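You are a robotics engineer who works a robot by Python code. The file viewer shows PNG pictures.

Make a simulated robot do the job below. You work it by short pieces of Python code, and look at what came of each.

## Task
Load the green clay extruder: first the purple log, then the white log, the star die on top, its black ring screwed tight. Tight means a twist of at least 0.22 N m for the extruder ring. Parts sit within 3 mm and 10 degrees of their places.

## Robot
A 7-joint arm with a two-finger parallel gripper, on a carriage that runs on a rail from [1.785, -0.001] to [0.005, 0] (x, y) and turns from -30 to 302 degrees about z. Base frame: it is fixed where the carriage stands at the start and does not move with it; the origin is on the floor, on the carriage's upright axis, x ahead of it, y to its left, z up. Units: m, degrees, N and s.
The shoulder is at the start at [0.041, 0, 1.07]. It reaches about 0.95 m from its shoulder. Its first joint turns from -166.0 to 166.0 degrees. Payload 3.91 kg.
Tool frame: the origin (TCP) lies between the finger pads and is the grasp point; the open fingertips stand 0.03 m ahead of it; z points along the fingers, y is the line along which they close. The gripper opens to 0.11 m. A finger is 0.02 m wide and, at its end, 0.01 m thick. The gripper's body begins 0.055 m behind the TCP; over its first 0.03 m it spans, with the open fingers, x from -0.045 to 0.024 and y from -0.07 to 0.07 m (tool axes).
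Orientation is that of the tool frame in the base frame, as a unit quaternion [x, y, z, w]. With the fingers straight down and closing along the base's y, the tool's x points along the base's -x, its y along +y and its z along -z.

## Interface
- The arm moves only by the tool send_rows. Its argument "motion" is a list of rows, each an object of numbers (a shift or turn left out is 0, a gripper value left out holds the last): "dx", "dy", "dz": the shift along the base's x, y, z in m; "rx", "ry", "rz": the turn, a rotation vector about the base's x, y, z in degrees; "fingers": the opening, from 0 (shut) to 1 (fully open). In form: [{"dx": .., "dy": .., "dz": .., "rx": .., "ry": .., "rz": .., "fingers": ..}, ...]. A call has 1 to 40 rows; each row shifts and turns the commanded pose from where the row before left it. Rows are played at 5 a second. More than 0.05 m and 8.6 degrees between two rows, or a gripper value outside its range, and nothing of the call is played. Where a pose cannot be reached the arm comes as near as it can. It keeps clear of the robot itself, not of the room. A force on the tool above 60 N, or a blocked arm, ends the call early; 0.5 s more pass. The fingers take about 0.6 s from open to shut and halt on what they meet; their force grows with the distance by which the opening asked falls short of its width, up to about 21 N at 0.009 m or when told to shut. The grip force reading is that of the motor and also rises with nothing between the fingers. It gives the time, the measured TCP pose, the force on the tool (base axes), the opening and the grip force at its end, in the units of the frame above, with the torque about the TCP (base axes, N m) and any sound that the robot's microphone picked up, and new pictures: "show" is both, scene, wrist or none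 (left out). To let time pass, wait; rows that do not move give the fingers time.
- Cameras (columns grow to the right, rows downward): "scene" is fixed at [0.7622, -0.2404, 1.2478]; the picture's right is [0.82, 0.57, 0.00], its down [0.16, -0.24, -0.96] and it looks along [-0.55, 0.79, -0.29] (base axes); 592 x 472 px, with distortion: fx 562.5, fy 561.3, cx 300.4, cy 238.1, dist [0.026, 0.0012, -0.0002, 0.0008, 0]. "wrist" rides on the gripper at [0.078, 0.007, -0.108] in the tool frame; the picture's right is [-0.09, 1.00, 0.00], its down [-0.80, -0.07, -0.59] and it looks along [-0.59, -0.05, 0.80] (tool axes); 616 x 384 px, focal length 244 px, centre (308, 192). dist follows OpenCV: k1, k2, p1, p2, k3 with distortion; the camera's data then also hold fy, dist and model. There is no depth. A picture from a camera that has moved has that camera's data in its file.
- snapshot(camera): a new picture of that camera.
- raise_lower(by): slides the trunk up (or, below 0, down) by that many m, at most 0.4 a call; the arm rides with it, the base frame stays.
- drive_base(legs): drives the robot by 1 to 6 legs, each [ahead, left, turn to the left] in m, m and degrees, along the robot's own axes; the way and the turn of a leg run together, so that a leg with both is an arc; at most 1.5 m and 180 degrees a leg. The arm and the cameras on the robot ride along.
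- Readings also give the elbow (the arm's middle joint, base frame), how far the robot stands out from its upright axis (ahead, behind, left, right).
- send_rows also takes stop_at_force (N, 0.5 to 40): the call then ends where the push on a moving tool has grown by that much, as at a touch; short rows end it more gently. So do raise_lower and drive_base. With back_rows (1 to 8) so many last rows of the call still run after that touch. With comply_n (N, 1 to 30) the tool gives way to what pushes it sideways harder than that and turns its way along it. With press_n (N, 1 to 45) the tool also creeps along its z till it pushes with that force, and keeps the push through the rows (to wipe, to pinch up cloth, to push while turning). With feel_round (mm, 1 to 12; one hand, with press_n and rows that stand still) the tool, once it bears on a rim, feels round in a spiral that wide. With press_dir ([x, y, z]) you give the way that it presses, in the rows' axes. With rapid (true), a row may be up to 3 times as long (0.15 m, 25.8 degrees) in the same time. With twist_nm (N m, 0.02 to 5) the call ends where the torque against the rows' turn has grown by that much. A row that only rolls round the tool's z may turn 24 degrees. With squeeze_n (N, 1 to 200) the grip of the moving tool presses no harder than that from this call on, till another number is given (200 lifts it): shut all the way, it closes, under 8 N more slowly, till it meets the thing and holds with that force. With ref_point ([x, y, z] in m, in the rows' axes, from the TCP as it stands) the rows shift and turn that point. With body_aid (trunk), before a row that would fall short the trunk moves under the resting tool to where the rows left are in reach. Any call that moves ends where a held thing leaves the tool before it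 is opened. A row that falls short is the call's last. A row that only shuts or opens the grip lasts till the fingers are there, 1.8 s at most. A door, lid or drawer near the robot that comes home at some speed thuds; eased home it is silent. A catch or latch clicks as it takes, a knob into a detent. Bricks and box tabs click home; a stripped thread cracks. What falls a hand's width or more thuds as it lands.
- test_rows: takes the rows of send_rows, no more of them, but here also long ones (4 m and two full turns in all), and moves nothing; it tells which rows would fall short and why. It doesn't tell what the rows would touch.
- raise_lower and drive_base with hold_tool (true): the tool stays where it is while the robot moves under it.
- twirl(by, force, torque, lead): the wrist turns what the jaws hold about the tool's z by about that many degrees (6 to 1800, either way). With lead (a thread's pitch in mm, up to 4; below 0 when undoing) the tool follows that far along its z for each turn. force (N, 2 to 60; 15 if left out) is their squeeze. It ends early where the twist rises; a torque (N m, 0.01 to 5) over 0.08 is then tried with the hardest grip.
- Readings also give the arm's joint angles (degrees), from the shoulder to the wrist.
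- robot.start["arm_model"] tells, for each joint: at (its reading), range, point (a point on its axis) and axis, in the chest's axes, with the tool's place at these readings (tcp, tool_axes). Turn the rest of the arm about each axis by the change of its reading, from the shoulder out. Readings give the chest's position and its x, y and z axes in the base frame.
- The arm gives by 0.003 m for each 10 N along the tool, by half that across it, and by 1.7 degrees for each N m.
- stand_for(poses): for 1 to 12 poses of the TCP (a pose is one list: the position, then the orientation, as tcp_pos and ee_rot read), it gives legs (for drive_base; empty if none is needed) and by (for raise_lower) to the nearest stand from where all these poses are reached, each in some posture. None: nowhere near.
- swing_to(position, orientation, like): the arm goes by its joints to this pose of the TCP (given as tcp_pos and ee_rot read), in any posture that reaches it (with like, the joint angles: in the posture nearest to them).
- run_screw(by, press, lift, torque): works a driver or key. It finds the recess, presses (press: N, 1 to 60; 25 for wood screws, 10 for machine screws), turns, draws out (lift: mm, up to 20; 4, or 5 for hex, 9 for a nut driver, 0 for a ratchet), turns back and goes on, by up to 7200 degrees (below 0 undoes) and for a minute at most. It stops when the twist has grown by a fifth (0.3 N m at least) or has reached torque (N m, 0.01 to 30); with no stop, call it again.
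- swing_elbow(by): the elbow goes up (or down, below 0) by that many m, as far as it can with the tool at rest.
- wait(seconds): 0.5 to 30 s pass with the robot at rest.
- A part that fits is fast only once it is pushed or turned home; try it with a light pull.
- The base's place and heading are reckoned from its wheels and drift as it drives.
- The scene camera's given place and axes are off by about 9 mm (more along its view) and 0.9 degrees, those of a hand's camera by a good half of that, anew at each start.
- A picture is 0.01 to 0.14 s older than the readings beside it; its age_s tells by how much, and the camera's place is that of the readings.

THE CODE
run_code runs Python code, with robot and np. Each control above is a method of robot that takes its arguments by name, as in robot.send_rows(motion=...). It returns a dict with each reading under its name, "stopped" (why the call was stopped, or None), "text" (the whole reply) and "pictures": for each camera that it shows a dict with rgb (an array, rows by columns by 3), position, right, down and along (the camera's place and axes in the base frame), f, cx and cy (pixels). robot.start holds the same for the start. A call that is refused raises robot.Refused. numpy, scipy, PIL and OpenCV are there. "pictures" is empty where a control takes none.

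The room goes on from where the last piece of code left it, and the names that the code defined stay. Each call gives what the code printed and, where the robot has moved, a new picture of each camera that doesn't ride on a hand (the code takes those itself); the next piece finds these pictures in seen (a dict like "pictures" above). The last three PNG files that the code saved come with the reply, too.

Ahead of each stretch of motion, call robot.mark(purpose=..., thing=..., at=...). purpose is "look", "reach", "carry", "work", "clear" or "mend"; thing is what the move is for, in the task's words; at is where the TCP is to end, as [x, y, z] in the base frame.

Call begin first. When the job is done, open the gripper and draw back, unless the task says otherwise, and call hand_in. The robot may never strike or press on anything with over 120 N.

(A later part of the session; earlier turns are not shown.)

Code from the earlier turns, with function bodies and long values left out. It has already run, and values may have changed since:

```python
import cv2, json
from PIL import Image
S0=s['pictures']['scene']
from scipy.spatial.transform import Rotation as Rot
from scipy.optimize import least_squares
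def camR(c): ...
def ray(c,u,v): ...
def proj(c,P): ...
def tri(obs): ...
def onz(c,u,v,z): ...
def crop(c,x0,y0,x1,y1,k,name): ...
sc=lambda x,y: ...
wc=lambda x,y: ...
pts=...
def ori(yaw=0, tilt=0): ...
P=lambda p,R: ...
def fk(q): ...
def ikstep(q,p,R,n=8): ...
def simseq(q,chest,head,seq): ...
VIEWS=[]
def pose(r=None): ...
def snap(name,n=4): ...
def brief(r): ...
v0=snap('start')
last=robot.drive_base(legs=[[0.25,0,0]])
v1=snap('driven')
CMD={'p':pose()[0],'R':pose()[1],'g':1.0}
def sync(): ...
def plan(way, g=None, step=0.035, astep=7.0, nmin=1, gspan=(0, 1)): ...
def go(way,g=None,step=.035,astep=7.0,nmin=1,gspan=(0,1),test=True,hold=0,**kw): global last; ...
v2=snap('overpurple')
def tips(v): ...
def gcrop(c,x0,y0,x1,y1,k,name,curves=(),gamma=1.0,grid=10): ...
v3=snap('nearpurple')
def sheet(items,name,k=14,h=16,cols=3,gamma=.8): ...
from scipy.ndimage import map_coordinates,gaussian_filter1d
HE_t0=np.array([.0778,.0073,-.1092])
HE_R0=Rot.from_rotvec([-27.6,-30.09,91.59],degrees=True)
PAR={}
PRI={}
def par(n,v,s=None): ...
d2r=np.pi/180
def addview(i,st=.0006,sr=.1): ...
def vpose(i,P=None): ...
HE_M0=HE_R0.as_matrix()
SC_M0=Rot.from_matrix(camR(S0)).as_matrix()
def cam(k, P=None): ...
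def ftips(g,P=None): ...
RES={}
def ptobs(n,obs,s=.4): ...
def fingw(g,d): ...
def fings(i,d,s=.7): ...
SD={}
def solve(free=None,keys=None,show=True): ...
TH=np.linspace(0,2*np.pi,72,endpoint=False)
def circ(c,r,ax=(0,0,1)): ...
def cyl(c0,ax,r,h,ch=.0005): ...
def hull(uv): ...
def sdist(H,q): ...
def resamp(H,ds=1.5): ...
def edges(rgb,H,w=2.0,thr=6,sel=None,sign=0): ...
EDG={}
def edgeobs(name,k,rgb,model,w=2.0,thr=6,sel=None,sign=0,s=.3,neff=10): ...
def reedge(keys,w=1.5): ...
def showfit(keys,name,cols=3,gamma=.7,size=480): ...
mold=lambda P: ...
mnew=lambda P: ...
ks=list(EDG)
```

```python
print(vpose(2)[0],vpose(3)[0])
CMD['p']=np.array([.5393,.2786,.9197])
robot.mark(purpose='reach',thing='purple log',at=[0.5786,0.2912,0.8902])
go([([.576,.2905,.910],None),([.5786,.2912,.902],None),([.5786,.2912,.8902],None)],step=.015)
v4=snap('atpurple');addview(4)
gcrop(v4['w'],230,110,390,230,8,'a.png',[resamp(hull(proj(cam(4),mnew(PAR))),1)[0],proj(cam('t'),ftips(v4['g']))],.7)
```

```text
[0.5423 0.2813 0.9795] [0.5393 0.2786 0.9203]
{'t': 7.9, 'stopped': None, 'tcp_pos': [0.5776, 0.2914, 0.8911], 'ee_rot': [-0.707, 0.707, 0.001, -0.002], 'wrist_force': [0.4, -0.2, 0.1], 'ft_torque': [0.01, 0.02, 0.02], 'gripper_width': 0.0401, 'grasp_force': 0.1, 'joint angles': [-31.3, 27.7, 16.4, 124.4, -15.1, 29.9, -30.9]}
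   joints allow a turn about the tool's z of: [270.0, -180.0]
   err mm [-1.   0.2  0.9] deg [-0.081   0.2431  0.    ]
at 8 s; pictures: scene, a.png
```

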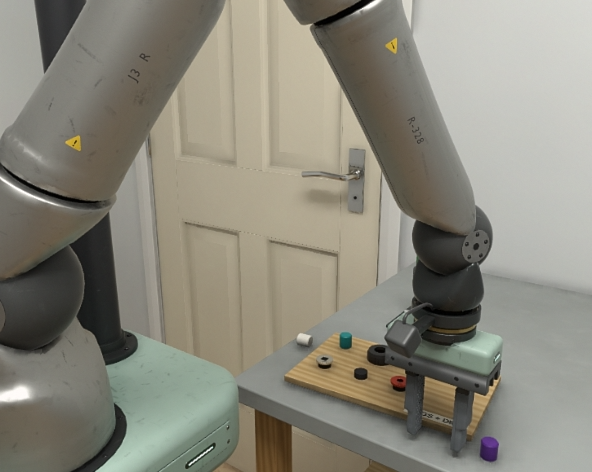

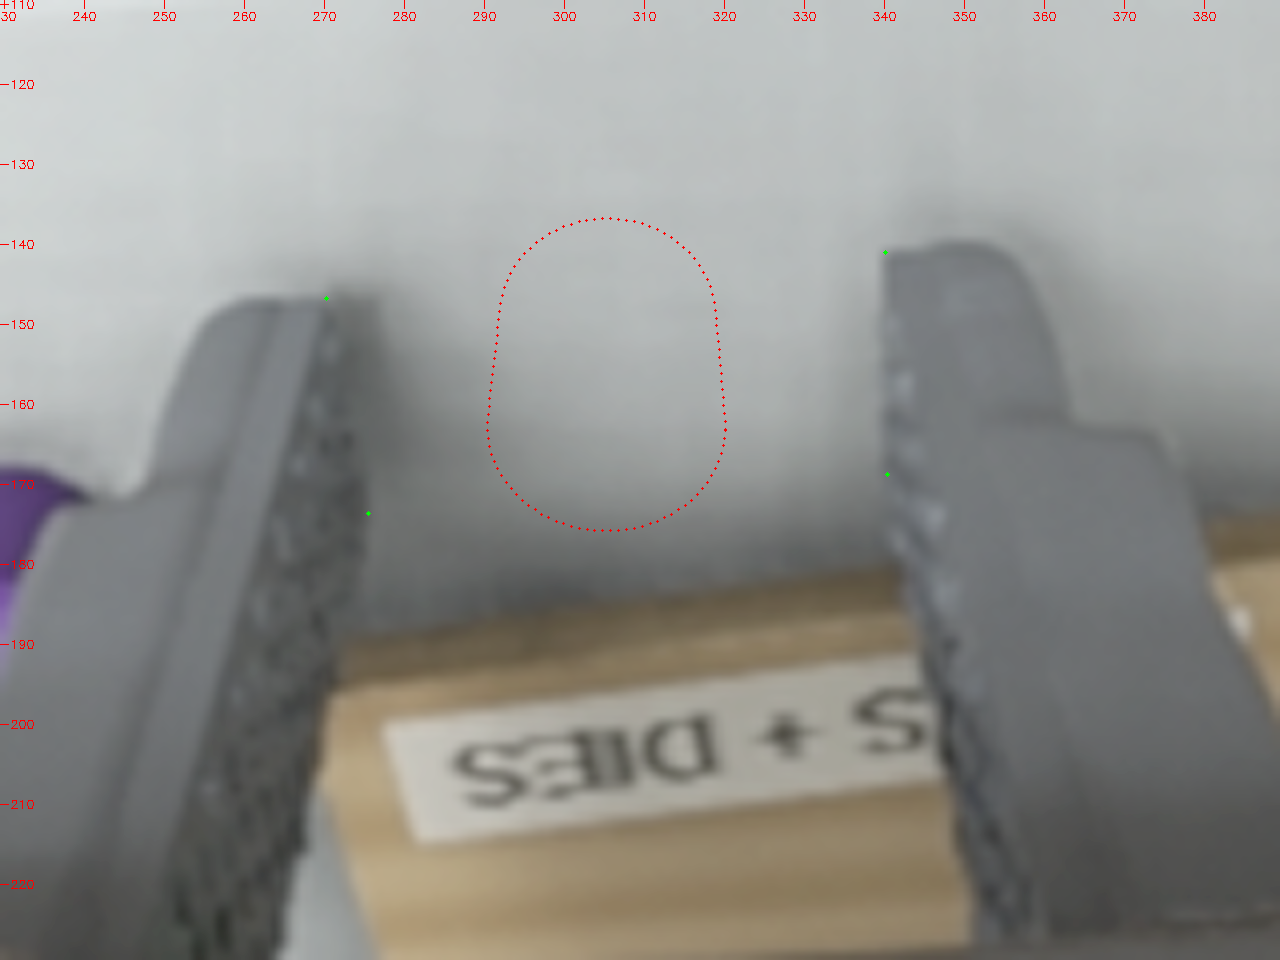

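```python
s=robot.snapshot(camera='scene')['pictures']['scene']
def purple_px(c):
    a=c['rgb'].astype(int);m=(a[...,2]-a[...,1]>35)&(a[...,0]-a[...,1]>15);y,x=np.nonzero(m);return (x.mean(),y.mean(),len(x)) if len(x) else None
print(purple_px(v4['s']),purple_px(seen['scene']),purple_px(s))
u=purple_px(s)
par('p3',onz(cam('s'),u[0],u[1],.859)[:2]);m3=lambda P:cyl([*P['p3'],P['tz'][0]],(0,0,1),*P['log'])
ptobs('lRn',{4:(277.0,199.7)});ptobs('lRf',{4:(281.5,215.0)})
edgeobs('p3','s',v4['s']['rgb'],m3);edgeobs('p3',4,v4['w']['rgb'],m3,w=3,sel=lambda p,n:(n[0]<-.2 and n[1]<.3) or n[1]<-.95)
ks=[('p3','s'),('p3',4)];solve(show=[]);reedge(ks);solve(show=['he','tz','log','p3','v4']);showfit(ks,'a.png',2);print(vpose(4)[0])
crop(v4['w'],0,0,616,384,2,'b.png')
gcrop(v4['s'],395,400,515,472,10,'c.png',[proj(cam('s'),vpose(4)[0]+ftips(v4['g'])@vpose(4)[1].T)],.7)
```

```text
(np.float64(489.1008902077151), np.float64(447.8516320474777), 337) (np.float64(489.1011904761905), np.float64(447.7797619047619), 336) (np.float64(489.0949554896142), np.float64(447.84569732937683), 337)
rms 0.38650313233708355 worst [(1.03, ('post', 2)), (0.88, ('post', 0)), (0.82, ('pold', 0)), (0.72, ('grey', 's')), (0.6, ('lRn', 's')), (0.6, ('b_fl', 's'))]
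rms 0.38806978678883586 worst [(1.03, ('post', 2)), (0.88, ('post', 0)), (0.82, ('pold', 0)), (0.72, ('grey', 's')), (0.6, ('b_fl', 's')), (0.58, ('lRn', 's'))]
he [-0.005   0.0001  0.0035  0.0019  0.0057 -0.0002] +- [0.0006 0.0005 0.0013 0.0022 0.0027 0.0026]
tz [0.8493] +- [0.0012]
log [0.0089 0.0191] +- [0.0001 0.0003]
p3 [0.6326 0.3086] +- [0.0006 0.0007]
v4 [ 0.0004 -0.0004  0.0001 -0.0002 -0.0001 -0.0003] +- [0.0004 0.0005 0.0005 0.0017 0.0017 0.0017]
[0.5784 0.2914 0.8907]
at 8 s; pictures: a.png, b.png, c.png
```

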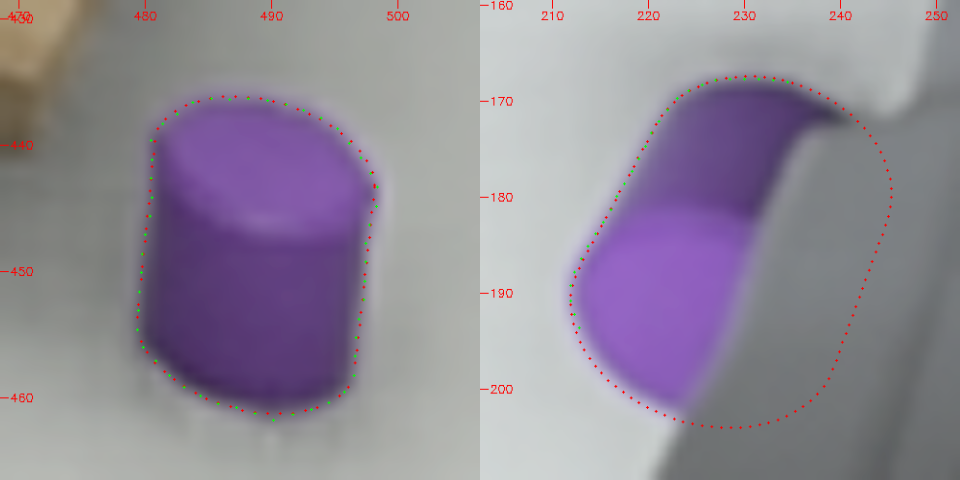

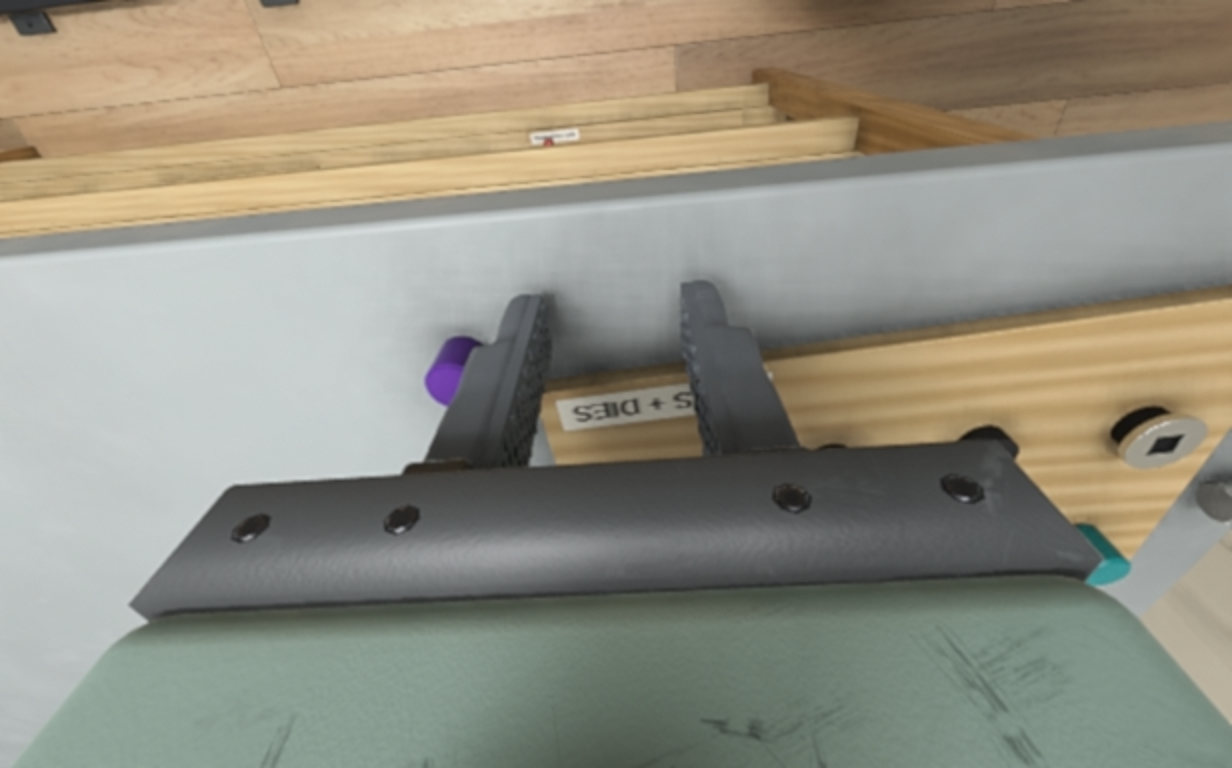

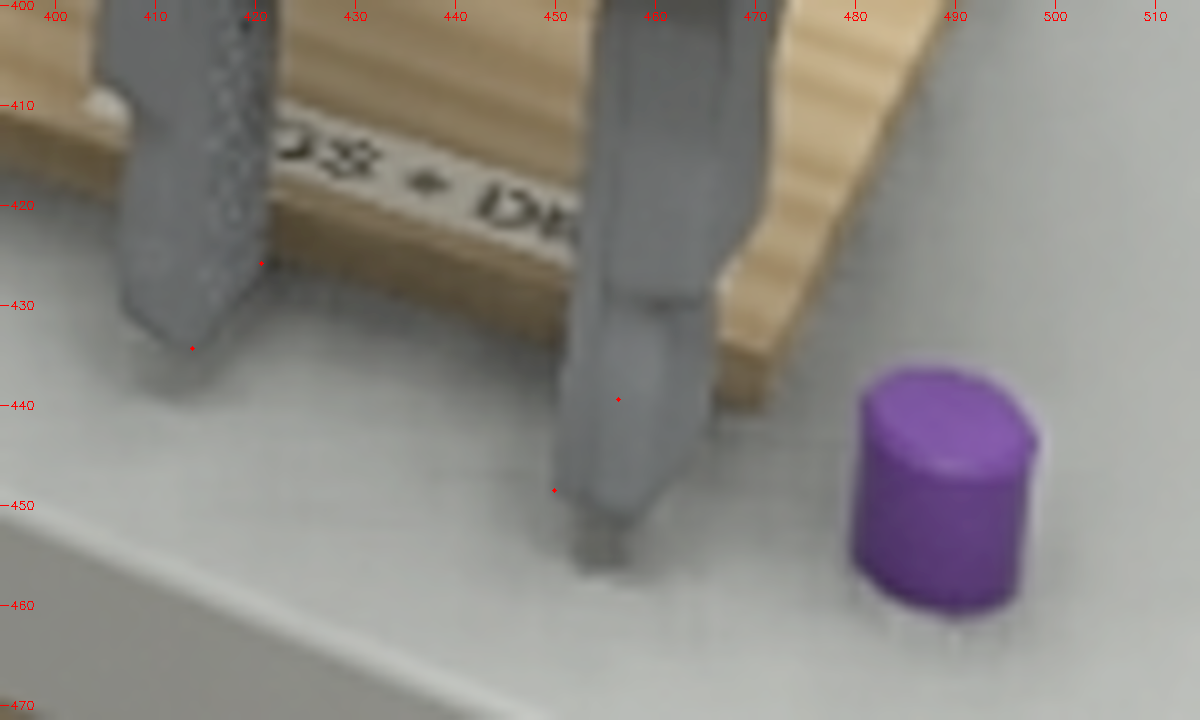

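```python
robot.mark(purpose='reach',thing='purple log',at=[0.6326,0.3086,0.8902])
go([([.581,.292,.910],ori(93)),([.606,.300,.917],ori(101)),([.6326,.3086,.911],ori(108))],step=.02)
v5=snap('overpurple2');addview(5);print(purple_px(v5['s']))
gcrop(v5['w'],200,90,410,230,6,'a.png',[resamp(hull(proj(cam(5),m3(PAR))),1)[0],proj(cam('t'),ftips(v5['g']))],.7)
```

```text
{'t': 9.4, 'stopped': None, 'tcp_pos': [0.6323, 0.3085, 0.9115], 'ee_rot': [0.808, -0.589, 0.0, 0.001], 'wrist_force': [-0.2, -0.7, 0.8], 'ft_torque': [0.02, -0.01, -0.02], 'gripper_width': 0.0401, 'grasp_force': 0.1, 'joint angles': [-24.5, 30.9, 21.7, 114.2, -17.8, 38.3, -50.3]}
   joints allow a turn about the tool's z of: [290.0, -160.0]
   err mm [-0.3 -0.1  0.5] deg [-0.0927  0.0674 -0.1811]
(np.float64(489.00879765395894), np.float64(447.88856304985336), 341)
at 9 s; pictures: scene, a.png
```

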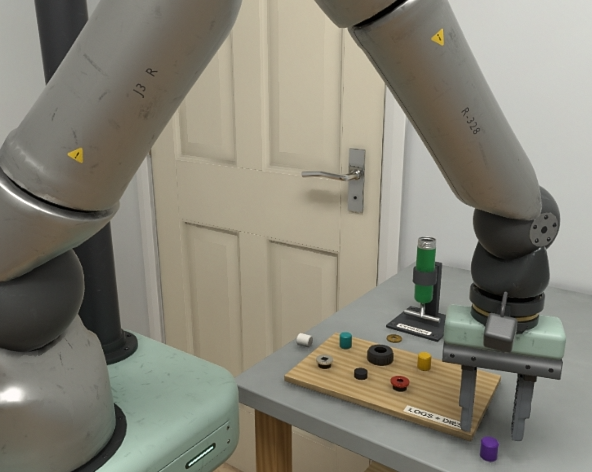

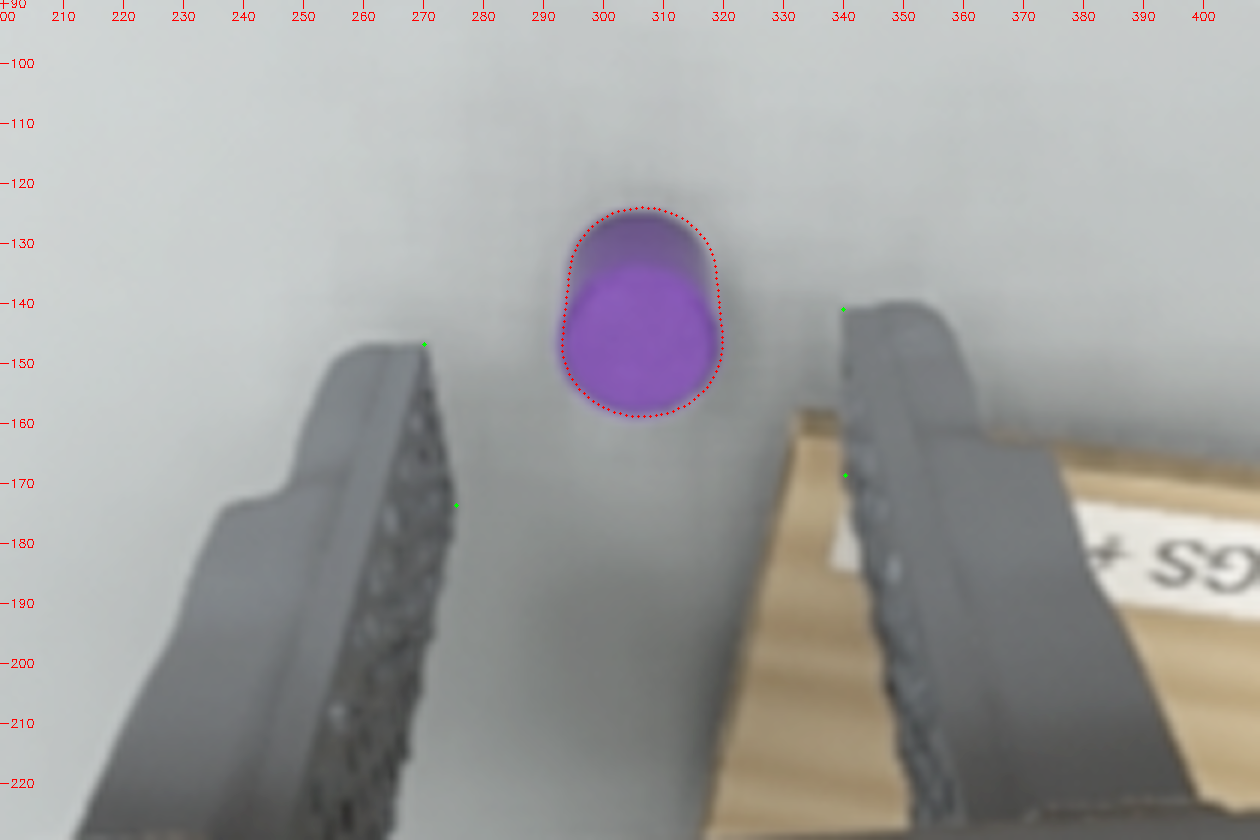

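```python
def grip(g,**kw):
    global last
    last=robot.send_rows(motion=[{'fingers':float(g)}],**kw);CMD['g']=g;brief(last)
go([([.6328,.3088,.8900],None)],g=.032/.11,step=.012)
v6=snap('atpurple2');addview(6);u=purple_px(v6['w']);print(u)
if u and abs(u[0]-305)<4 and abs(u[1]-158)<6:
    grip(0,squeeze_n=8)
    v7=snap('heldpurple');addview(7)
gcrop(VIEWS[-1]['w'],230,110,390,230,8,'a.png',[resamp(hull(proj(cam(6),m3(PAR))),1)[0],proj(cam('t'),ftips(VIEWS[-1]['g']))],.7)
```

```text
{'t': 10.4, 'stopped': None, 'tcp_pos': [0.6332, 0.3106, 0.8913], 'ee_rot': [0.808, -0.589, 0.0, 0.002], 'wrist_force': [-0.9, 0.1, 0.3], 'ft_torque': [-0.01, 0.01, -0.01], 'gripper_width': 0.0322, 'grasp_force': 0.1, 'joint angles': [-25.5, 33.4, 20.5, 114.3, -19.1, 35.8, -49.2]}
   joints allow a turn about the tool's z of: [290.0, -160.0]
   err mm [0.4 1.8 1.3] deg [-0.1854  0.1347 -0.1811]
(np.float64(307.13613861386136), np.float64(156.62623762376236), 808)
{'t': 11.5, 'stopped': None, 'tcp_pos': [0.6326, 0.3097, 0.8908], 'ee_rot': [0.808, -0.589, 0.0, 0.002], 'wrist_force': [-0.6, 0.2, 0.0], 'ft_torque': [-0.02, -0.01, 0.0], 'gripper_width': 0.0176, 'grasp_force': 7.7, 'joint angles': [-25.5, 33.3, 20.5, 114.5, -19.2, 35.7, -49.2]}
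   mean force: [-0.01, 0.04, -0.11]
   joints allow a turn about the tool's z of: [290.0, -160.0]
at 12 s; pictures: scene, a.png
```

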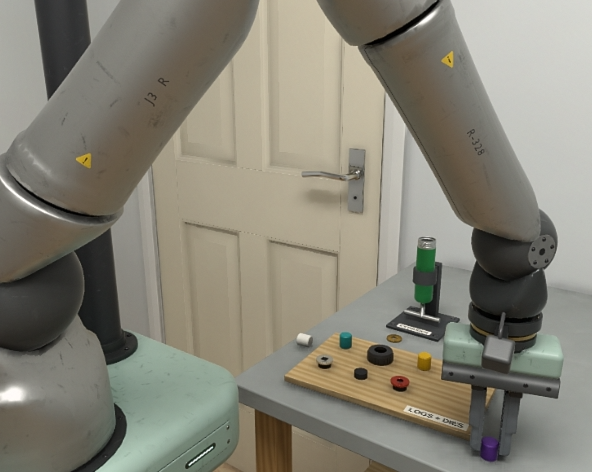

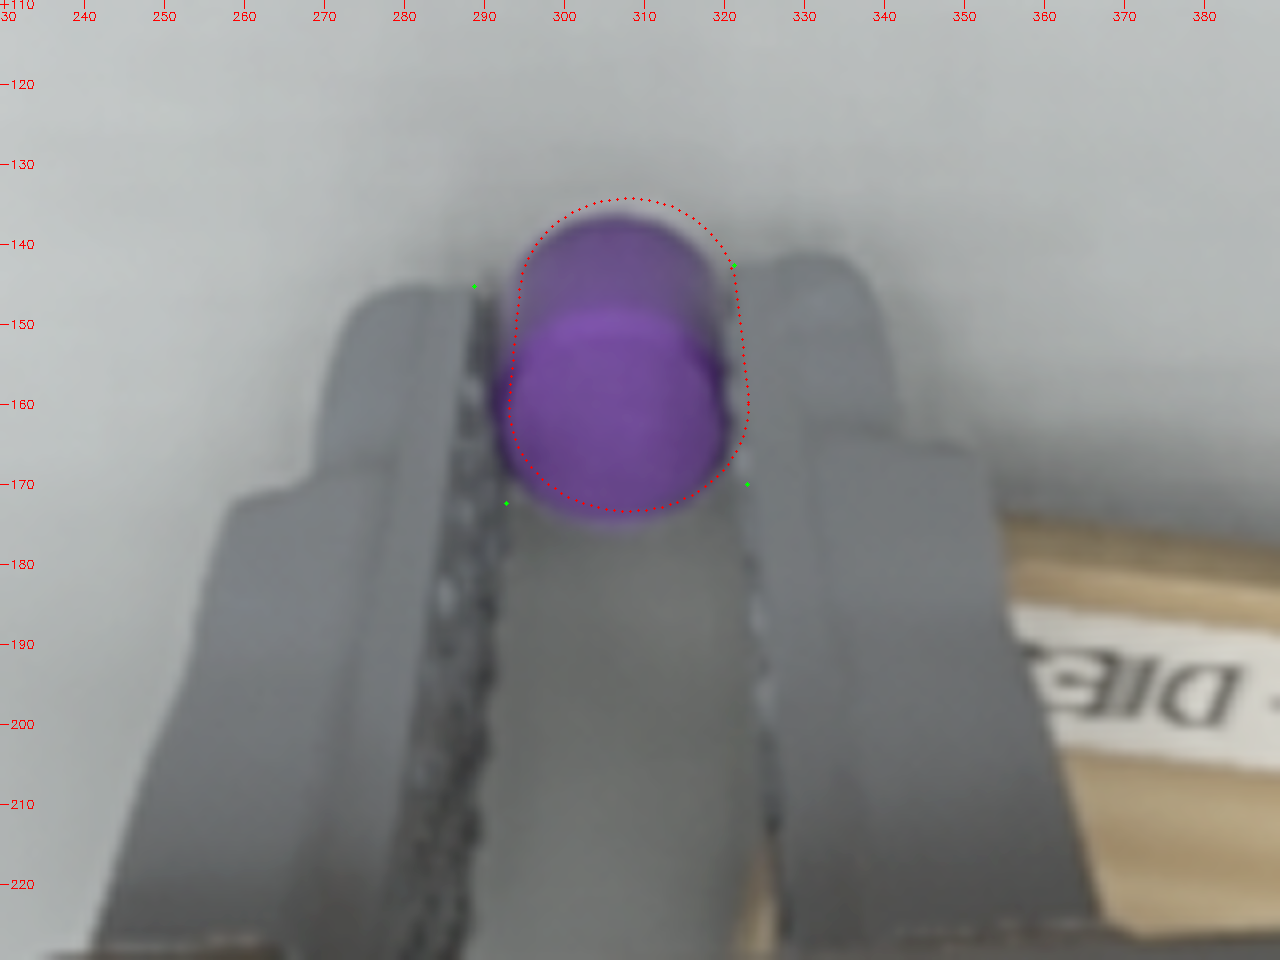

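```python
edgeobs('p3',5,v5['w']['rgb'],m3);edgeobs('p3',6,v6['w']['rgb'],m3,w=3)
ptobs('b_nr',{5:(332.3,161.5)})
solve(show=[]);reedge([('p3',5),('p3',6)]);solve(show=['he','tz','log','p3','v5','v6'])
M,e=tri([(cam('s'),pts['mouth'][0]),(cam(0),pts['mouth'][1])]);print('mouth',M,e)
for k in('ringtop','brass','white'): print(k,tri([(cam('s'),pts[k][0]),(cam(0),pts[k][1])]))
assert abs(M[2]-1.0)<.01
robot.mark(purpose='carry',thing='purple log',at=[float(M[0]),float(M[1]),float(M[2]+.033)])
go([([.630,.312,.93],ori(104)),([.55,.42,1.06],ori(60)),([M[0]+.015,M[1]-.03,1.09],ori(15))])
v8=snap('nearmouth');addview(8);crop(v8['w'],0,0,616,384,2,'a.png')
```

```text
rms 0.40765623816395397 worst [(1.28, ('b_nr', 's')), (1.02, ('post', 2)), (0.87, ('post', 0)), (0.84, ('grey', 's')), (0.79, ('pold', 0)), (0.74, ('b_nr', 5))]
rms 0.40438571040843285 worst [(1.27, ('b_nr', 's')), (1.02, ('post', 2)), (0.87, ('post', 0)), (0.84, ('grey', 's')), (0.79, ('pold', 0)), (0.73, ('b_nr', 5))]
he [-0.0047  0.0001  0.0032  0.002   0.0047 -0.0006] +- [0.0006 0.0005 0.0013 0.0021 0.0026 0.0025]
tz [0.8488] +- [0.0011]
log [0.0088 0.0193] +- [0.0001 0.0002]
p3 [0.633 0.309] +- [0.0003 0.0005]
v5 [-0.0001 -0.0001  0.0001 -0.0001  0.0002  0.0001] +- [0.0004 0.0004 0.0005 0.0017 0.0017 0.0017]
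v6 [-0.0001 -0.0006  0.0004 -0.0001 -0.0004  0.    ] +- [0.0004 0.0004 0.0005 0.0017 0.0018 0.0017]
mouth [0.4408 0.5717 0.9974] [0.0008, 0.0008]
ringtop (array([0.4449, 0.416 , 0.8727]), [0.0008, 0.0008])
brass (array([0.4255, 0.5028, 0.85  ]), [0.0004, 0.0004])
white (array([0.3316, 0.4061, 0.8579]), [0.0007, 0.0007])
{'t': 15.3, 'stopped': None, 'tcp_pos': [0.4562, 0.5427, 1.0898], 'ee_rot': [-0.133, 0.991, 0.003, -0.001], 'wrist_force': [0.0, 0.1, -1.1], 'ft_torque': [0.0, 0.0, 0.01], 'gripper_width': 0.0176, 'grasp_force': 8.4, 'joint angles': [-64.0, 29.3, 13.1, 81.5, -6.4, 69.7, 62.3]}
   joints allow a turn about the tool's z of: [120.0, -270.0]
   err mm [ 0.3963  0.9903 -0.2   ] deg [0.3259 0.1585 0.2877]
at 15 s; pictures: scene, a.png
```

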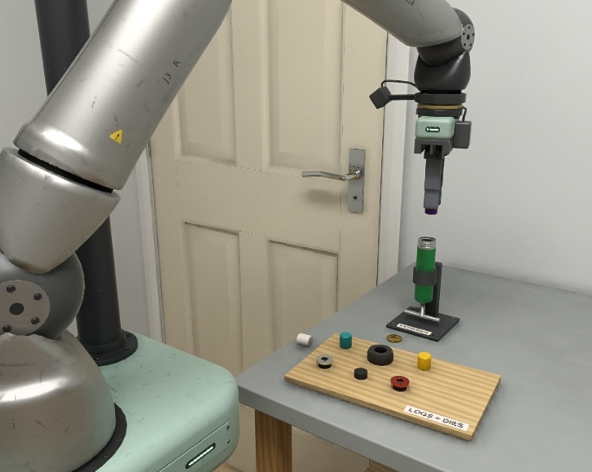

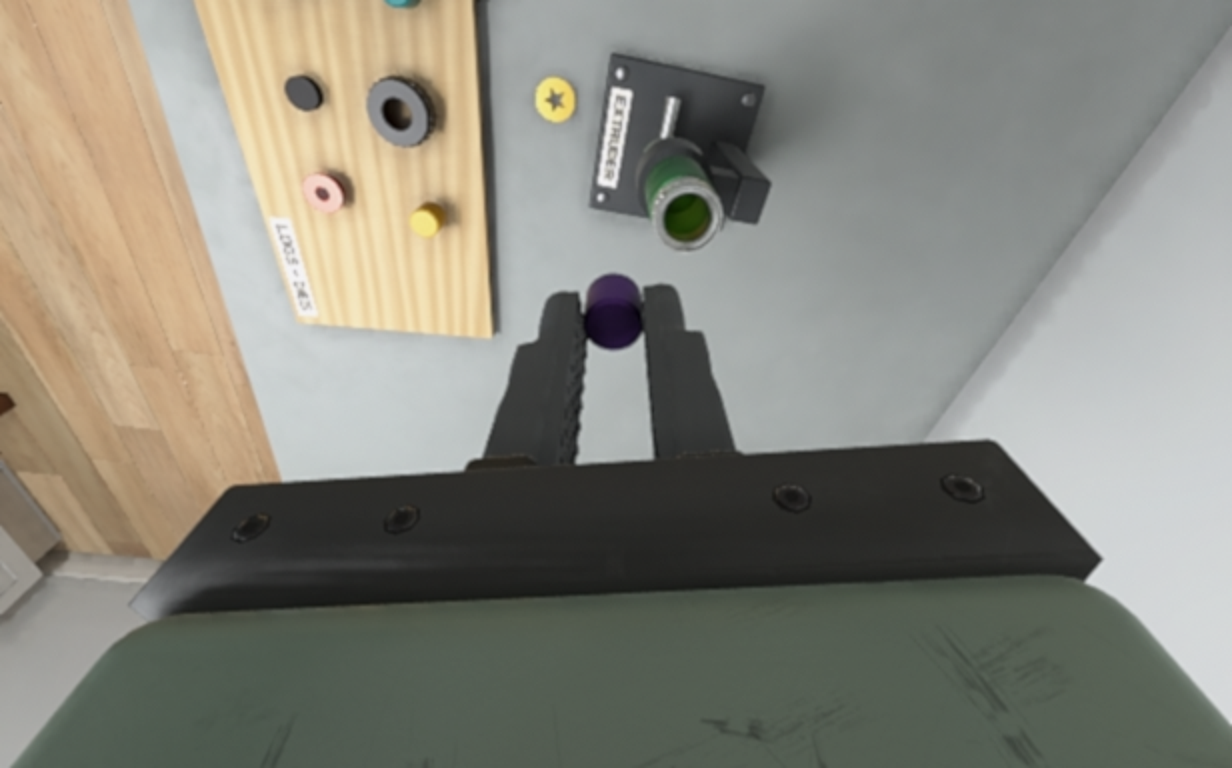

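```python
gcrop(v8['w'],310,65,380,135,16,'a.png',[],.8,5)
pp=lambda n,k:proj(cam(k),PAR[n])
sheet([(v8['w'],*pp(n,8)[0],[pp(n,8)]) for n in('post','red','b_nr','b_fr','lLn')]+[(v8['w'],277,49),(v8['w'],308,32),(v8['w'],298,99),(v8['w'],376,46)],'b.png')
sheet([(v8['s'],427,244),(v8['s'],431,207),(v8['s'],394,338),(v8['s'],388,325),(v8['s'],437,339),(v8['s'],457,319),(v0['w'],600,90),(v0['w'],495,65),(v8['s'],380,354)],'c.png')
```

```text
at 15 s; pictures: a.png, b.png, c.png
```

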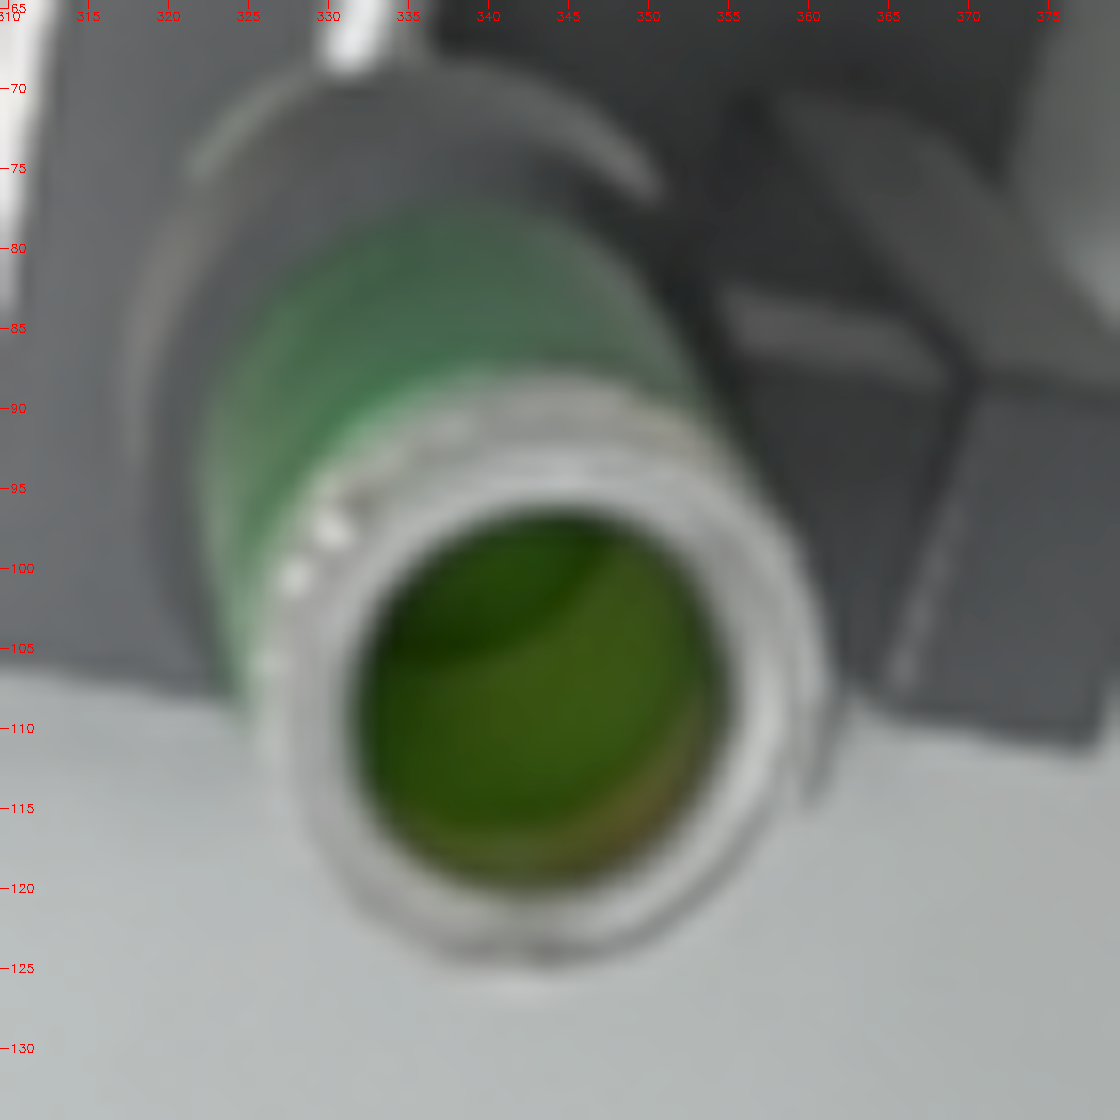

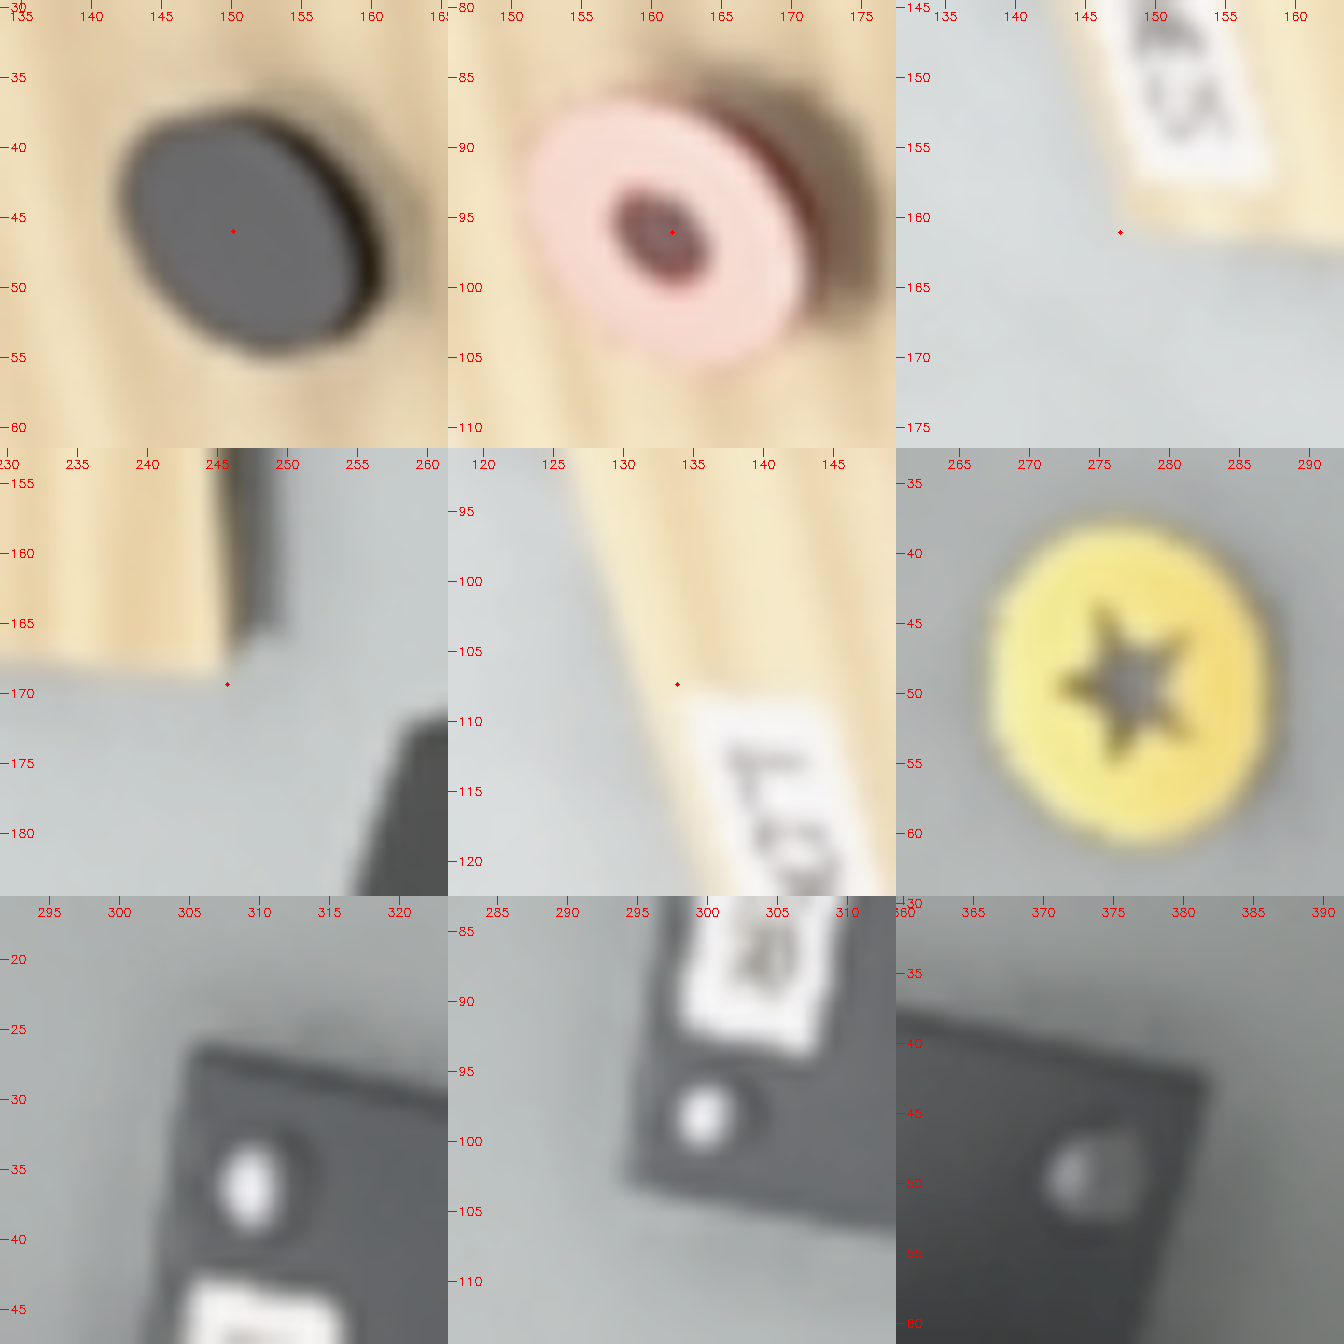

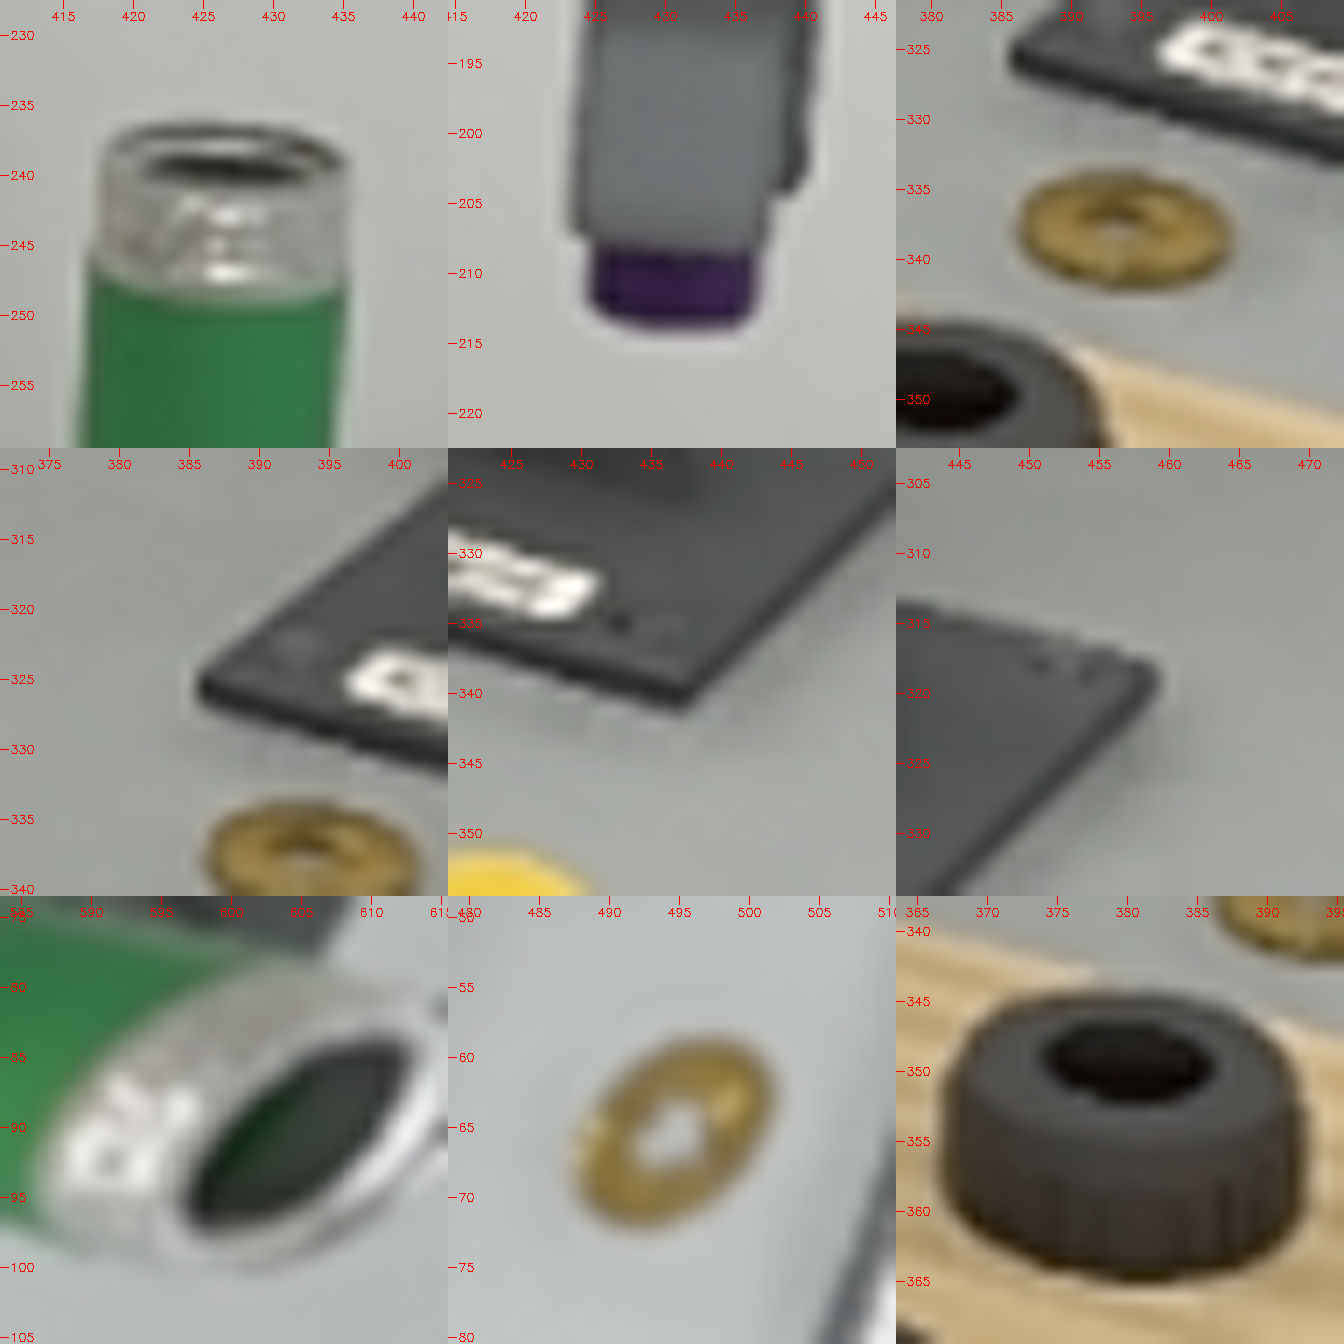

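```python
ptobs('post',{8:(150.6,46.8)});ptobs('red',{8:(160.7,96.5)});ptobs('b_fr',{8:(246.0,169.2)});ptobs('lLn',{8:(134.2,108.6)});ptobs('lLf',{8:(144.2,108.8)});ptobs('lRn',{8:(149.2,157.6)});ptobs('lRf',{8:(158.7,158.2)})
ptobs('e_nl',{8:(305.0,27.2),'s':(385.4,324.6)},.5);ptobs('e_nr',{8:(293.8,103.3),'s':(437.4,339.2)},.5)
par('mouth',[M[0],M[1],M[2]]);par('bore',[.010,.002],[.002,.001]);par('barrel',[.0145,.0135],.002)
mbore=lambda P:circ(P['mouth']-[0,0,P['bore'][1]],P['bore'][0])
mbar=lambda P:cyl(P['mouth']-[0,0,.05],(0,0,1),P['barrel'][0],.035)
mneck=lambda P:cyl(P['mouth']-[0,0,.011],(0,0,1),P['barrel'][1],.011,.0003)
edgeobs('bore',8,v8['w']['rgb'],mbore,w=3,sign=1);edgeobs('bore',0,v0['w']['rgb'],mbore,w=3,sign=1)
edgeobs('bar','s',v8['s']['rgb'],mbar,sel=lambda p,n:abs(n[0])>.98 and p[1]<261)
edgeobs('neck','s',v8['s']['rgb'],mneck,sel=lambda p,n:n[1]<.2,sign=1,s=.4)
edgeobs('neck',8,v8['w']['rgb'],mneck,sel=lambda p,n:n[1]>.6,sign=1,s=.4,neff=5)
par('hp',[0,0,.041],[.002,.0005,.002])
mhp=lambda P:cyl(P['hp'],(0,0,-1),*P['log'])
def inworld(m,i): return lambda P:(lambda pr:pr[0]+m(P)@pr[1].T)(vpose(i,P))
edgeobs('hp','t',v8['w']['rgb'],mhp,w=3,sel=lambda p,n:abs(n[1])>.5,sign=1)
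edgeobs('hp8','s',v8['s']['rgb'],inworld(mhp,8),sel=lambda p,n:p[1]>209.5,sign=1,neff=5)
RES['hpz']=lambda P:[((vpose(7,P)[0]+vpose(7,P)[1]@P['hp'])[2]-P['tz'][0])/.0003]
par('die',[.4255,.5028]);par('dies',[.012,.0025],.001);mdie=lambda P:cyl([*P['die'],P['tz'][0]],(0,0,1),*P['dies'],.0002)
for k,im in[(8,v8['w']),('s',v8['s']),(0,v0['w'])]: edgeobs('die',k,im['rgb'],mdie)
par('ring',[.4449,.416]);par('rings',[.0187,.015,.009],.002);mring=lambda P:cyl([*P['ring'],P['b_nl'][2]],(0,0,1),*P['rings'][:2],.0008)
mrh=lambda P:circ([*P['ring'],P['b_nl'][2]+P['rings'][1]],P['rings'][2])
for k,im in[(8,v8['w']),('s',v8['s']),(0,v0['w'])]: edgeobs('ring',k,im['rgb'],mring,sign=1)
for k,im in[(8,v8['w']),('s',v8['s'])]: edgeobs('ringh',k,im['rgb'],mrh,sign=1)
ks=[k for k in EDG if k[0] in('bore','bar','neck','hp','hp8','die','ring','ringh')]
solve(show=[]);reedge(ks);solve(show=['he','tz','b_nl','log','mouth','bore','barrel','hp','die','dies','ring','rings','v8','e_nl','e_nr'])
showfit(ks[:7],'a.png');showfit(ks[7:],'b.png')
```

```text
rms 0.7523900070763736 worst [(2.81, ('ringh', 's')), (1.86, ('ring', 8)), (1.38, ('b_nr', 's')), (1.34, ('neck', 's')), (1.09, ('lLn', 8)), (1.07, ('post', 2))]
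rms 0.4639382286949154 worst [(1.4, ('b_nr', 's')), (1.1, ('post', 2)), (1.09, ('bore', 0)), (0.99, ('post', 0)), (0.99, ('lLn', 8)), (0.89, ('b_fr', 0))]
he [-0.0047  0.0002  0.003   0.0024  0.0054 -0.0003] +- [0.0005 0.0003 0.0011 0.0016 0.0021 0.0019]
tz [0.8494] +- [0.001]
b_nl [0.3606 0.3004 0.8597] +- [0.0006 0.0006 0.001 ]
log [0.0088 0.0191] +- [0.0001 0.0002]
mouth [0.4402 0.5699 0.9987] +- [0.0006 0.0006 0.0011]
bore [0.0097 0.0018] +- [0.0001 0.0005]
barrel [0.0143 0.0134] +- [0.0002 0.0002]
hp [0.0011 0.     0.0412] +- [0.0003 0.0002 0.001 ]
die [0.4255 0.5007] +- [0.0005 0.0006]
dies [0.0117 0.0029] +- [0.0001 0.0004]
ring [0.4458 0.4137] +- [0.0004 0.0005]
rings [0.0177 0.0151 0.0084] +- [0.0001 0.0003 0.0001]
v8 [ 0.0001  0.      0.0004  0.0004  0.001  -0.0015] +- [0.0005 0.0005 0.0005 0.0016 0.0016 0.0017]
e_nl [0.3967 0.5303 0.8543] +- [0.0008 0.0009 0.0014]
e_nr [0.4847 0.53   0.8542] +- [0.0007 0.0009 0.0013]
at 15 s; pictures: a.png, b.png
```

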